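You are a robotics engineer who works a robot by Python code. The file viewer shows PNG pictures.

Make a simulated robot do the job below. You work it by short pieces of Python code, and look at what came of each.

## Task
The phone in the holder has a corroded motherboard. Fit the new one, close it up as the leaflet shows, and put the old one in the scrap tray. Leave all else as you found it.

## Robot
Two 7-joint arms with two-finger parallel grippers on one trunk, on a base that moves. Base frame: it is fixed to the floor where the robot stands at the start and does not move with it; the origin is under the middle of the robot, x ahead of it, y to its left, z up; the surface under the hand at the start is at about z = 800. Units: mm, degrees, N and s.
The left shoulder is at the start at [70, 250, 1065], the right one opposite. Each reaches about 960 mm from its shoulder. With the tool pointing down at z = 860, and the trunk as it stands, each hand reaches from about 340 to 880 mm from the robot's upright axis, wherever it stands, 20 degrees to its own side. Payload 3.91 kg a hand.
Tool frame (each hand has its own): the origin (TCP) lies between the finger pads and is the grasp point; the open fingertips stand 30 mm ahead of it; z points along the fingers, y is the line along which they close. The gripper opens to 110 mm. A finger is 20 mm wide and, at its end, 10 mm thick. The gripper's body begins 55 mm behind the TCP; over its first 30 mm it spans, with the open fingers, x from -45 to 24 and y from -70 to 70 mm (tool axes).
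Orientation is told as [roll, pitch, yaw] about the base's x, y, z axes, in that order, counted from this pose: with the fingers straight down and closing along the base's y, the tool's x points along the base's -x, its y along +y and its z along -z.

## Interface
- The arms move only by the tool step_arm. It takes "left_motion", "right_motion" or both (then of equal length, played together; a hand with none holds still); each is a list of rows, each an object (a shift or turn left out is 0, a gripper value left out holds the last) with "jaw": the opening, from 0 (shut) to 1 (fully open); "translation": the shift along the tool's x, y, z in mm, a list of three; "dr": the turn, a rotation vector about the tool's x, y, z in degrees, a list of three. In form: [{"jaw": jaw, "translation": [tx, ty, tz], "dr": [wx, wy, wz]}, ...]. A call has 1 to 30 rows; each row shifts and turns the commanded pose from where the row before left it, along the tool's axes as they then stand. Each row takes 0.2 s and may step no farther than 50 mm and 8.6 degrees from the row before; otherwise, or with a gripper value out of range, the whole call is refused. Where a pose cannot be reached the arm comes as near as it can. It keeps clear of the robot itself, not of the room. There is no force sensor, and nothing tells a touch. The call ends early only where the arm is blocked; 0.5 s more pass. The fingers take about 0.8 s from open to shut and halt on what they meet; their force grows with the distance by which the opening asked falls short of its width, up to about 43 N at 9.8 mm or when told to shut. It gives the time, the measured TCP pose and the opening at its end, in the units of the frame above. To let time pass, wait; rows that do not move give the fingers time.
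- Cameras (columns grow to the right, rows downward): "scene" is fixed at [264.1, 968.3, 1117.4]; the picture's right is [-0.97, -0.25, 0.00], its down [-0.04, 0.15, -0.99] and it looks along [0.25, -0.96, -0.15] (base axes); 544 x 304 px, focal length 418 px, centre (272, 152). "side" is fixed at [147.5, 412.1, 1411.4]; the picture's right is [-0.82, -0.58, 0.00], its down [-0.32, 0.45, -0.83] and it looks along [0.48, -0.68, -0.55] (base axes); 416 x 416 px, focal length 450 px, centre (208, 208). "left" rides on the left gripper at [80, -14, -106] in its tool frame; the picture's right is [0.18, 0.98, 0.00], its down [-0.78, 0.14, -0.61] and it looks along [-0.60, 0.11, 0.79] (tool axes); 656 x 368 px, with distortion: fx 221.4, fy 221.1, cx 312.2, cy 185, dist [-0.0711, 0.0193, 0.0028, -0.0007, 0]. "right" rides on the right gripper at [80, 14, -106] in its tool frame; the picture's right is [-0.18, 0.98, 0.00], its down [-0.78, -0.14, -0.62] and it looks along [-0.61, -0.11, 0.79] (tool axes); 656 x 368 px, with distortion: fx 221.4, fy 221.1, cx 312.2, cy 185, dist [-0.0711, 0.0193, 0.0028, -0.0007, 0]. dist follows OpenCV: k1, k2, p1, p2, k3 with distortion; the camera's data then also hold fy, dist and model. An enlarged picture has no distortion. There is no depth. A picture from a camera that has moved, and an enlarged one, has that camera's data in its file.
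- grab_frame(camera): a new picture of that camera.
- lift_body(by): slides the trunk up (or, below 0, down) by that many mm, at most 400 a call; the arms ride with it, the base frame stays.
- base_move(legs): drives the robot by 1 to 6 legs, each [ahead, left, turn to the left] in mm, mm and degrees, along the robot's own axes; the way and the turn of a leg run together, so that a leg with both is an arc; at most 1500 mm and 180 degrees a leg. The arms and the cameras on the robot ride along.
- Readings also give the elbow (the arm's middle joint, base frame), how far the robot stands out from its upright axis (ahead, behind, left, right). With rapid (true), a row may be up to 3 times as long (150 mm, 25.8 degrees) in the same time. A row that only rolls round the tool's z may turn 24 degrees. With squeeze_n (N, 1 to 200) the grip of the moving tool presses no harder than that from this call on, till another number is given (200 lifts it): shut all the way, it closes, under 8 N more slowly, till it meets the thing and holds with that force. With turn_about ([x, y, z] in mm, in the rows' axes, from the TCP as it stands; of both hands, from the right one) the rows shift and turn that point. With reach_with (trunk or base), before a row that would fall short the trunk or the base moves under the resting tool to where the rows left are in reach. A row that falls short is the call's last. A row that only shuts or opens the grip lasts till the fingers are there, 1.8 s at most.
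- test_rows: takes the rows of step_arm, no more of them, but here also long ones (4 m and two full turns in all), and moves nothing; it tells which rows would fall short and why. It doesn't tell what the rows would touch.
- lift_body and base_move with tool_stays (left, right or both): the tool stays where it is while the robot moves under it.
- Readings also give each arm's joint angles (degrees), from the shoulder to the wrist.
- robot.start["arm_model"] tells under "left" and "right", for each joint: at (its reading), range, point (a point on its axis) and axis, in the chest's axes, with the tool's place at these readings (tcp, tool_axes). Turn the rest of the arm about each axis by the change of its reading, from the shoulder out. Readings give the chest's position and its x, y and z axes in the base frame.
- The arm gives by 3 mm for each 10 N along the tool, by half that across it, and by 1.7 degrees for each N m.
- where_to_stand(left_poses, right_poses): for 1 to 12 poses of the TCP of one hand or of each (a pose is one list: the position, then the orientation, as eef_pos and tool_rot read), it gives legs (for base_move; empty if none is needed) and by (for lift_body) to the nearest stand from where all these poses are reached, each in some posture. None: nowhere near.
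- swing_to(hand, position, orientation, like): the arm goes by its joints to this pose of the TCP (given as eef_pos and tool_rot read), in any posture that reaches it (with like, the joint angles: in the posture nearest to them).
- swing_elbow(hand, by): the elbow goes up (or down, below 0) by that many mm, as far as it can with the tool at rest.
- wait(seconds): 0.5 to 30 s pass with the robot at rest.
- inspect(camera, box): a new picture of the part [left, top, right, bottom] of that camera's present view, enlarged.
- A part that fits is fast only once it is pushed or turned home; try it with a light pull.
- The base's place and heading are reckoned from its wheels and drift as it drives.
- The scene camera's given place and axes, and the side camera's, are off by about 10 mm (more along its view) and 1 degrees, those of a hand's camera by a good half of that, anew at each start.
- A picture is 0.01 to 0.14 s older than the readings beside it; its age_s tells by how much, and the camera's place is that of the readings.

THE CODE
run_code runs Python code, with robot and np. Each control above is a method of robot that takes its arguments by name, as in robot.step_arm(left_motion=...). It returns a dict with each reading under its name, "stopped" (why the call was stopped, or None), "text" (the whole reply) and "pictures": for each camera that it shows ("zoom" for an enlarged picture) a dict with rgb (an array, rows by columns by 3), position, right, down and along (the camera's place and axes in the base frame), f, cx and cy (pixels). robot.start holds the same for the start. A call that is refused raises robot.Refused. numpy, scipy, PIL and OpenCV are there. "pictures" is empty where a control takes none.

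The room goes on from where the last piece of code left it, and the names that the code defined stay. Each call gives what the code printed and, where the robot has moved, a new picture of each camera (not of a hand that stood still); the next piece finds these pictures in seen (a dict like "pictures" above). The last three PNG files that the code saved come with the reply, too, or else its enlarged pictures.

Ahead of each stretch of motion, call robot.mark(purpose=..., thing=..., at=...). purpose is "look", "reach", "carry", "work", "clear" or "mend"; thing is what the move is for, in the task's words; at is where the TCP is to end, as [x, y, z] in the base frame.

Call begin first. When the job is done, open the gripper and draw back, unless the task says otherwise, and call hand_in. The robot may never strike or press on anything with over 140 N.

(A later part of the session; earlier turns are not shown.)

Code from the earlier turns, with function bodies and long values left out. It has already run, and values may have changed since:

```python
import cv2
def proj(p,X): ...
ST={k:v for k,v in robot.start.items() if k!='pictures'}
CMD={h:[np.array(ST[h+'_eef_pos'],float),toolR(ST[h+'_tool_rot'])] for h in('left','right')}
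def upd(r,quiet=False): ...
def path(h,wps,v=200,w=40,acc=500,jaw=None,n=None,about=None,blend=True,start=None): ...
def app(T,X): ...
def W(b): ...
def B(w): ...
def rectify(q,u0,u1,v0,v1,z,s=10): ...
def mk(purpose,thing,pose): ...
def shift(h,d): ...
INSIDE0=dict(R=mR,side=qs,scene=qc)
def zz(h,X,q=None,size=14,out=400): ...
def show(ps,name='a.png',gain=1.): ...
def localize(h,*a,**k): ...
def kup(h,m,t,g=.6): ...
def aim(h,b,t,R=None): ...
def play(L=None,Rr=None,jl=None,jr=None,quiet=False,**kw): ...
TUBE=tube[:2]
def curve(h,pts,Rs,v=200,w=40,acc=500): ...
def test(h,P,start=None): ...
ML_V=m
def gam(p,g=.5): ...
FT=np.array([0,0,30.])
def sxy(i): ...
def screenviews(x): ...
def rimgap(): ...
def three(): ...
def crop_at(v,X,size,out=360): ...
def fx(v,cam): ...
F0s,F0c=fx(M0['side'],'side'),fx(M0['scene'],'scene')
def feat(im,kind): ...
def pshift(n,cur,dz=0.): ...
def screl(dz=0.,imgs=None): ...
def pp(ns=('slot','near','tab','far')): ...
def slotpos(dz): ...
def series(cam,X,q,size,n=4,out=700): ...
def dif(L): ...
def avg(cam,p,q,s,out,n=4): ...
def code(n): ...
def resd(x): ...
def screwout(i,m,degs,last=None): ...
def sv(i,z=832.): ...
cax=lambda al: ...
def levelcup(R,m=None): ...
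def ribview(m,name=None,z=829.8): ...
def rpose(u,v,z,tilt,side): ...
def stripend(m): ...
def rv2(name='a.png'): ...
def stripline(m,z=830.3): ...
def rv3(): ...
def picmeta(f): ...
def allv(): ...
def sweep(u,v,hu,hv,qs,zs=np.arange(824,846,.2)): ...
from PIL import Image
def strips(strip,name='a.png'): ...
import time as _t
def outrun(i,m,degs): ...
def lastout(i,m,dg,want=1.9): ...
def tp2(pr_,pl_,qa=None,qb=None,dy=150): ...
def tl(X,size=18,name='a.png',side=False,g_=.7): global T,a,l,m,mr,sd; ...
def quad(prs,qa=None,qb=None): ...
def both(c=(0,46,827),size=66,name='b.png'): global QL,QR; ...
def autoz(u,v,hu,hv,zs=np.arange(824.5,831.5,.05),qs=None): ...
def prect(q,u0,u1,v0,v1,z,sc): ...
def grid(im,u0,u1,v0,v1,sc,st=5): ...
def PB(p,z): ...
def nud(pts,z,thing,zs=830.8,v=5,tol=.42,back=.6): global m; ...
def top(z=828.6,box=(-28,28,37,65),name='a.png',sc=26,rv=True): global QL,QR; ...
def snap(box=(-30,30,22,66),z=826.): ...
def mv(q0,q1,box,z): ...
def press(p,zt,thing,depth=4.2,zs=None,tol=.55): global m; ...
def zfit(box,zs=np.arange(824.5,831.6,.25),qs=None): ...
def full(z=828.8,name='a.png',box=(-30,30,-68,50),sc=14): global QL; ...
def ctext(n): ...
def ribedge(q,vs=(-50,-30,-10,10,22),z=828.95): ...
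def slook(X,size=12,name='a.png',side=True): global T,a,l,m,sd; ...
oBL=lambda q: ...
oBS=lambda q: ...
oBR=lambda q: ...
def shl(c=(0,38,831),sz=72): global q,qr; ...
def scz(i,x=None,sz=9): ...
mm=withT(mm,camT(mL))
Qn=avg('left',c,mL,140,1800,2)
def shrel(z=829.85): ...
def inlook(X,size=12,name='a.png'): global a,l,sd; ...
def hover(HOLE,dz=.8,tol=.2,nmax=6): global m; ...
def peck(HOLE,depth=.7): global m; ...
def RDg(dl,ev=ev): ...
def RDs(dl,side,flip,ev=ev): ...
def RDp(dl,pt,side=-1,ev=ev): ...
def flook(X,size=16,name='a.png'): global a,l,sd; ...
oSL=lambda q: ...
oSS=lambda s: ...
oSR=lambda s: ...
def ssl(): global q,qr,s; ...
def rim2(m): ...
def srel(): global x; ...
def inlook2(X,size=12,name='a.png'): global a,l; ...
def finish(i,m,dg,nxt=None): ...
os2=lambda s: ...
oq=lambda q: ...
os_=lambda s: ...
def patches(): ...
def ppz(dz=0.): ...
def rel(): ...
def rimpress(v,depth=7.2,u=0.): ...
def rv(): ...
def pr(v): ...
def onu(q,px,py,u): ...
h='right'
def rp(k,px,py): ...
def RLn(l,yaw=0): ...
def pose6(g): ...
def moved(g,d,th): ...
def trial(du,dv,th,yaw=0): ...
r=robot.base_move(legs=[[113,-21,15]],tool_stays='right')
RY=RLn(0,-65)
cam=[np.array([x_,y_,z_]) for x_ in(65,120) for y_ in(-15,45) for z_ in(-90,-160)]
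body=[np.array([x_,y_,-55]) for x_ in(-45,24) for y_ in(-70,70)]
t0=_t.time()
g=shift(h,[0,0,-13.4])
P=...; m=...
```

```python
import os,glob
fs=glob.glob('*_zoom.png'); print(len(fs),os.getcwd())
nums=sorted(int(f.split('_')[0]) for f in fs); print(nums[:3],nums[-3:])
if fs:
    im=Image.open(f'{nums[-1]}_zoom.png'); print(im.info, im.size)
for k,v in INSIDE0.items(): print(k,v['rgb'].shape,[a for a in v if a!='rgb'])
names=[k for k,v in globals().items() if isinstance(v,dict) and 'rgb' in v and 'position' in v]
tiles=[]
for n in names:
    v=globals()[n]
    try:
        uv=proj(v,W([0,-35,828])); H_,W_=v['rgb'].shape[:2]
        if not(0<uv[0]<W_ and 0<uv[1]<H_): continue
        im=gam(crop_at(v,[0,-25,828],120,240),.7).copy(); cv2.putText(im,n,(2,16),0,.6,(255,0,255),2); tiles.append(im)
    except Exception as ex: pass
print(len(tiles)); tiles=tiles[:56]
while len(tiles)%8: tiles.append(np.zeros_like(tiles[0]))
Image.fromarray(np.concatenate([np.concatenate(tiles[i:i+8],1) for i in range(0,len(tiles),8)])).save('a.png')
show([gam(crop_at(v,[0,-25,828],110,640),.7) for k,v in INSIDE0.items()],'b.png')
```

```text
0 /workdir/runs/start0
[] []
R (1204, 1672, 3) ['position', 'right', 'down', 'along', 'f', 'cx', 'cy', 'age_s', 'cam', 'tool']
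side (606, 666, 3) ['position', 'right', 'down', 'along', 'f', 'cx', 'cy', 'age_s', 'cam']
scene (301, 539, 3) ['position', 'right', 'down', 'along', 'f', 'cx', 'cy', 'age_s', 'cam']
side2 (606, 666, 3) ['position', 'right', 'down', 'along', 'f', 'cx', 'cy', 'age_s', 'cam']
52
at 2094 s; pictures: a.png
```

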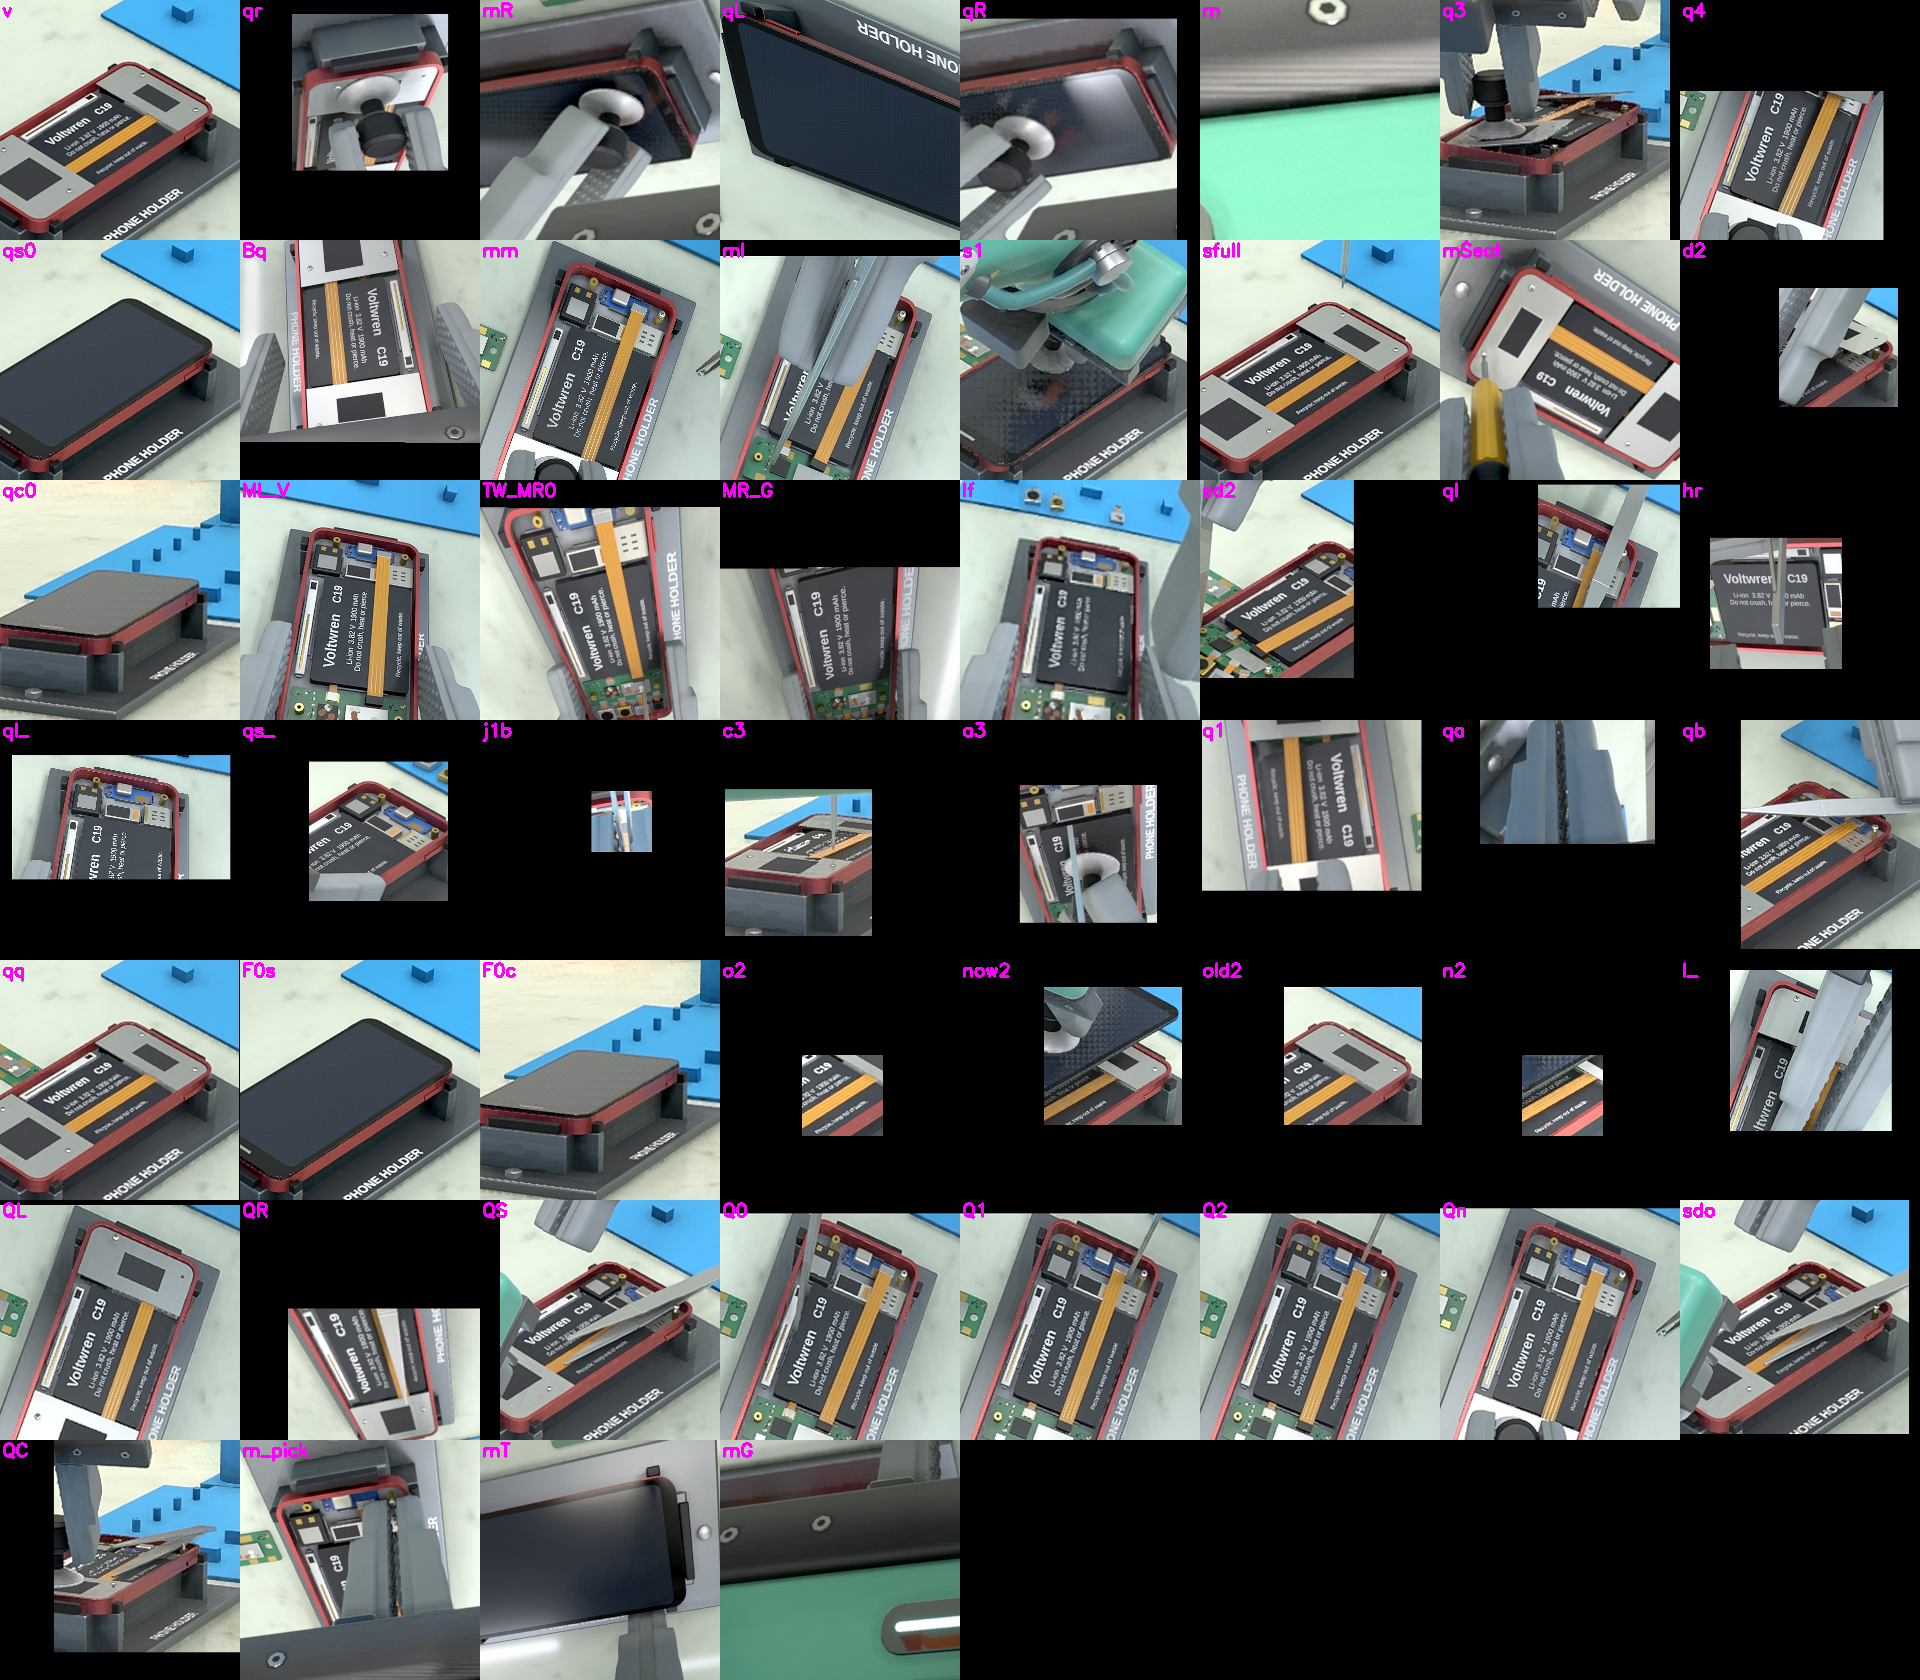

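```python
R_=[gam(dict(rgb=rectify(k,-34,34,-70,30,826.5,14)),.7) for k in(ML_V,Qn)]
Image.fromarray(np.concatenate(R_)).save('a.png'); print([B(k['position']).round(0) for k in(ML_V,Qn,mm)])
```

```text
[array([ 16.,  89., 971.]), array([  17.,   62., 1010.]), array([  17.,   62., 1010.])]
at 2094 s; pictures: a.png
```

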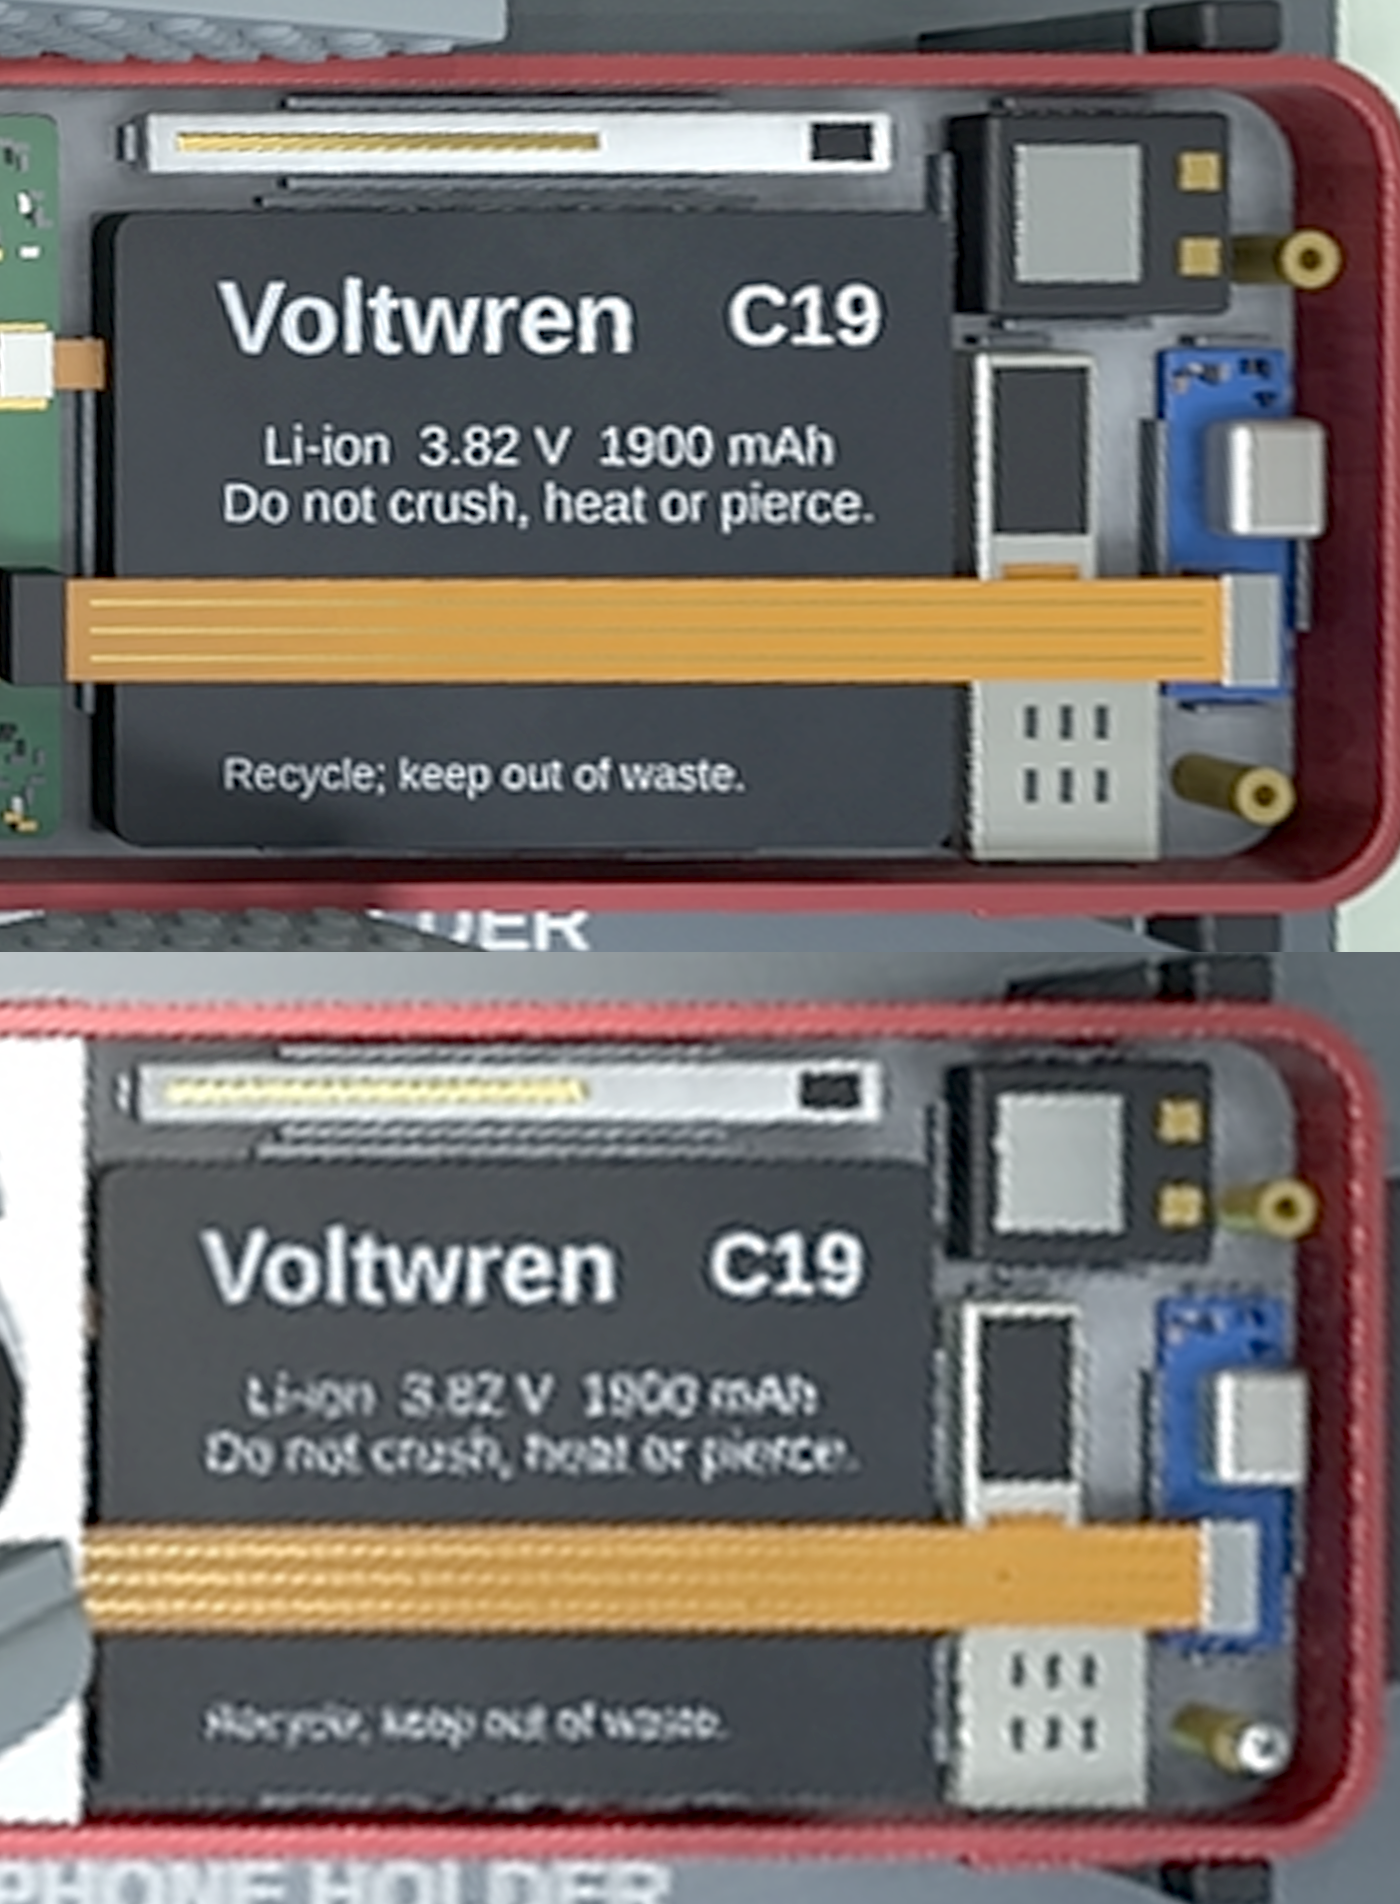

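```python
ppz(0)
a=[gam(zz('side',[0,0,828],None,160,600),.8),gam(crop_at(F0s,[0,0,828],160,600),.8),gam(zz('side',[-9,337,812],None,90,600),.8)]
b=[gam(zz('side',[*TUBE[:2],850],None,150,600),.8),gam(zz('right',[-104,-265,805],m,150,600),.8),gam(crop_at(F0s,[-104,-265,805],170,600),.8)]
Image.fromarray(np.concatenate([np.concatenate(a,1),np.concatenate(b,1)])).save('a.png')
print(ST['left_width'], ST['right_width'])
```

```text
{'slot': ([0.29, 0.35], 0.979), 'far': ([0.16, 0.44], 0.998), 'tab': ([0.24, 0.66], 0.999), 'near': ([0.3, 0.35], 0.997)}
60.3 60.4
at 2094 s; pictures: a.png
```

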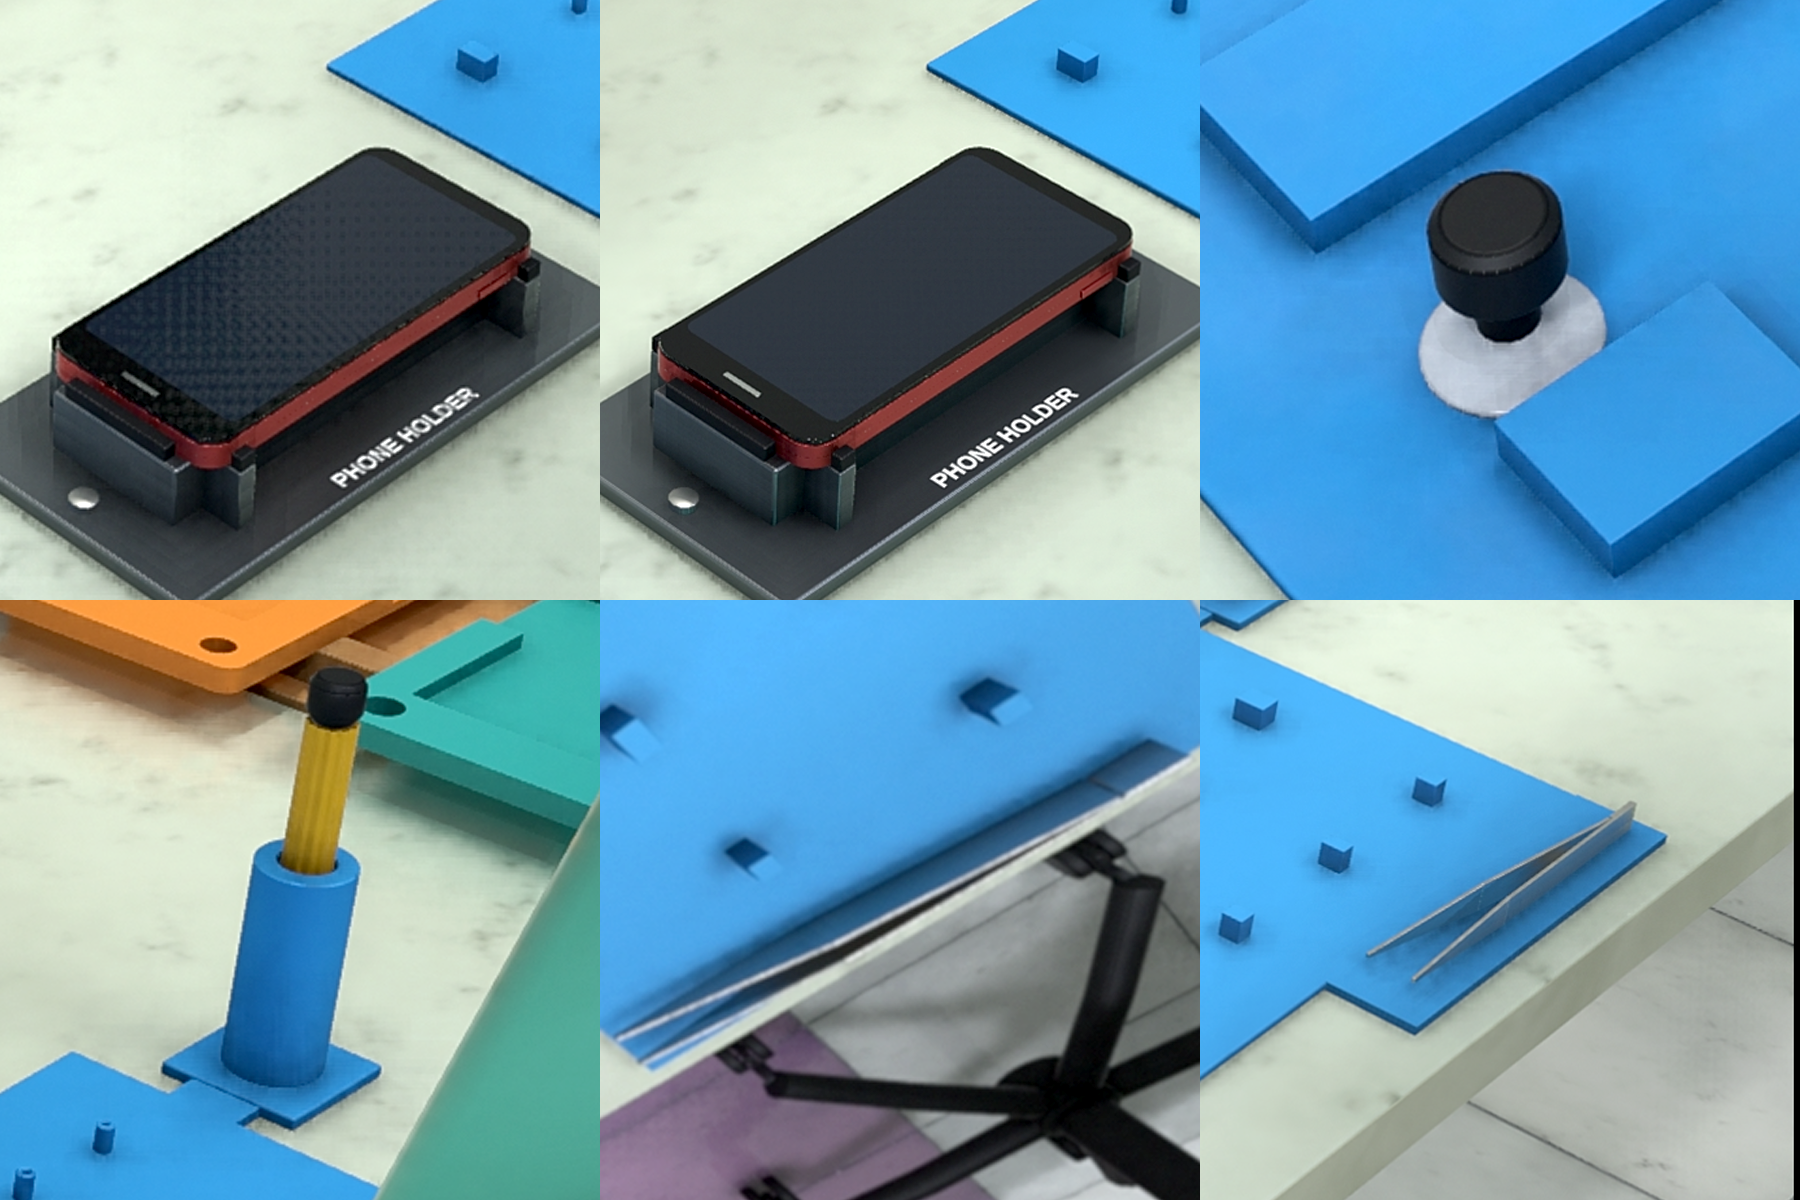

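Request:
hand_in()

```text
Handed in.
```

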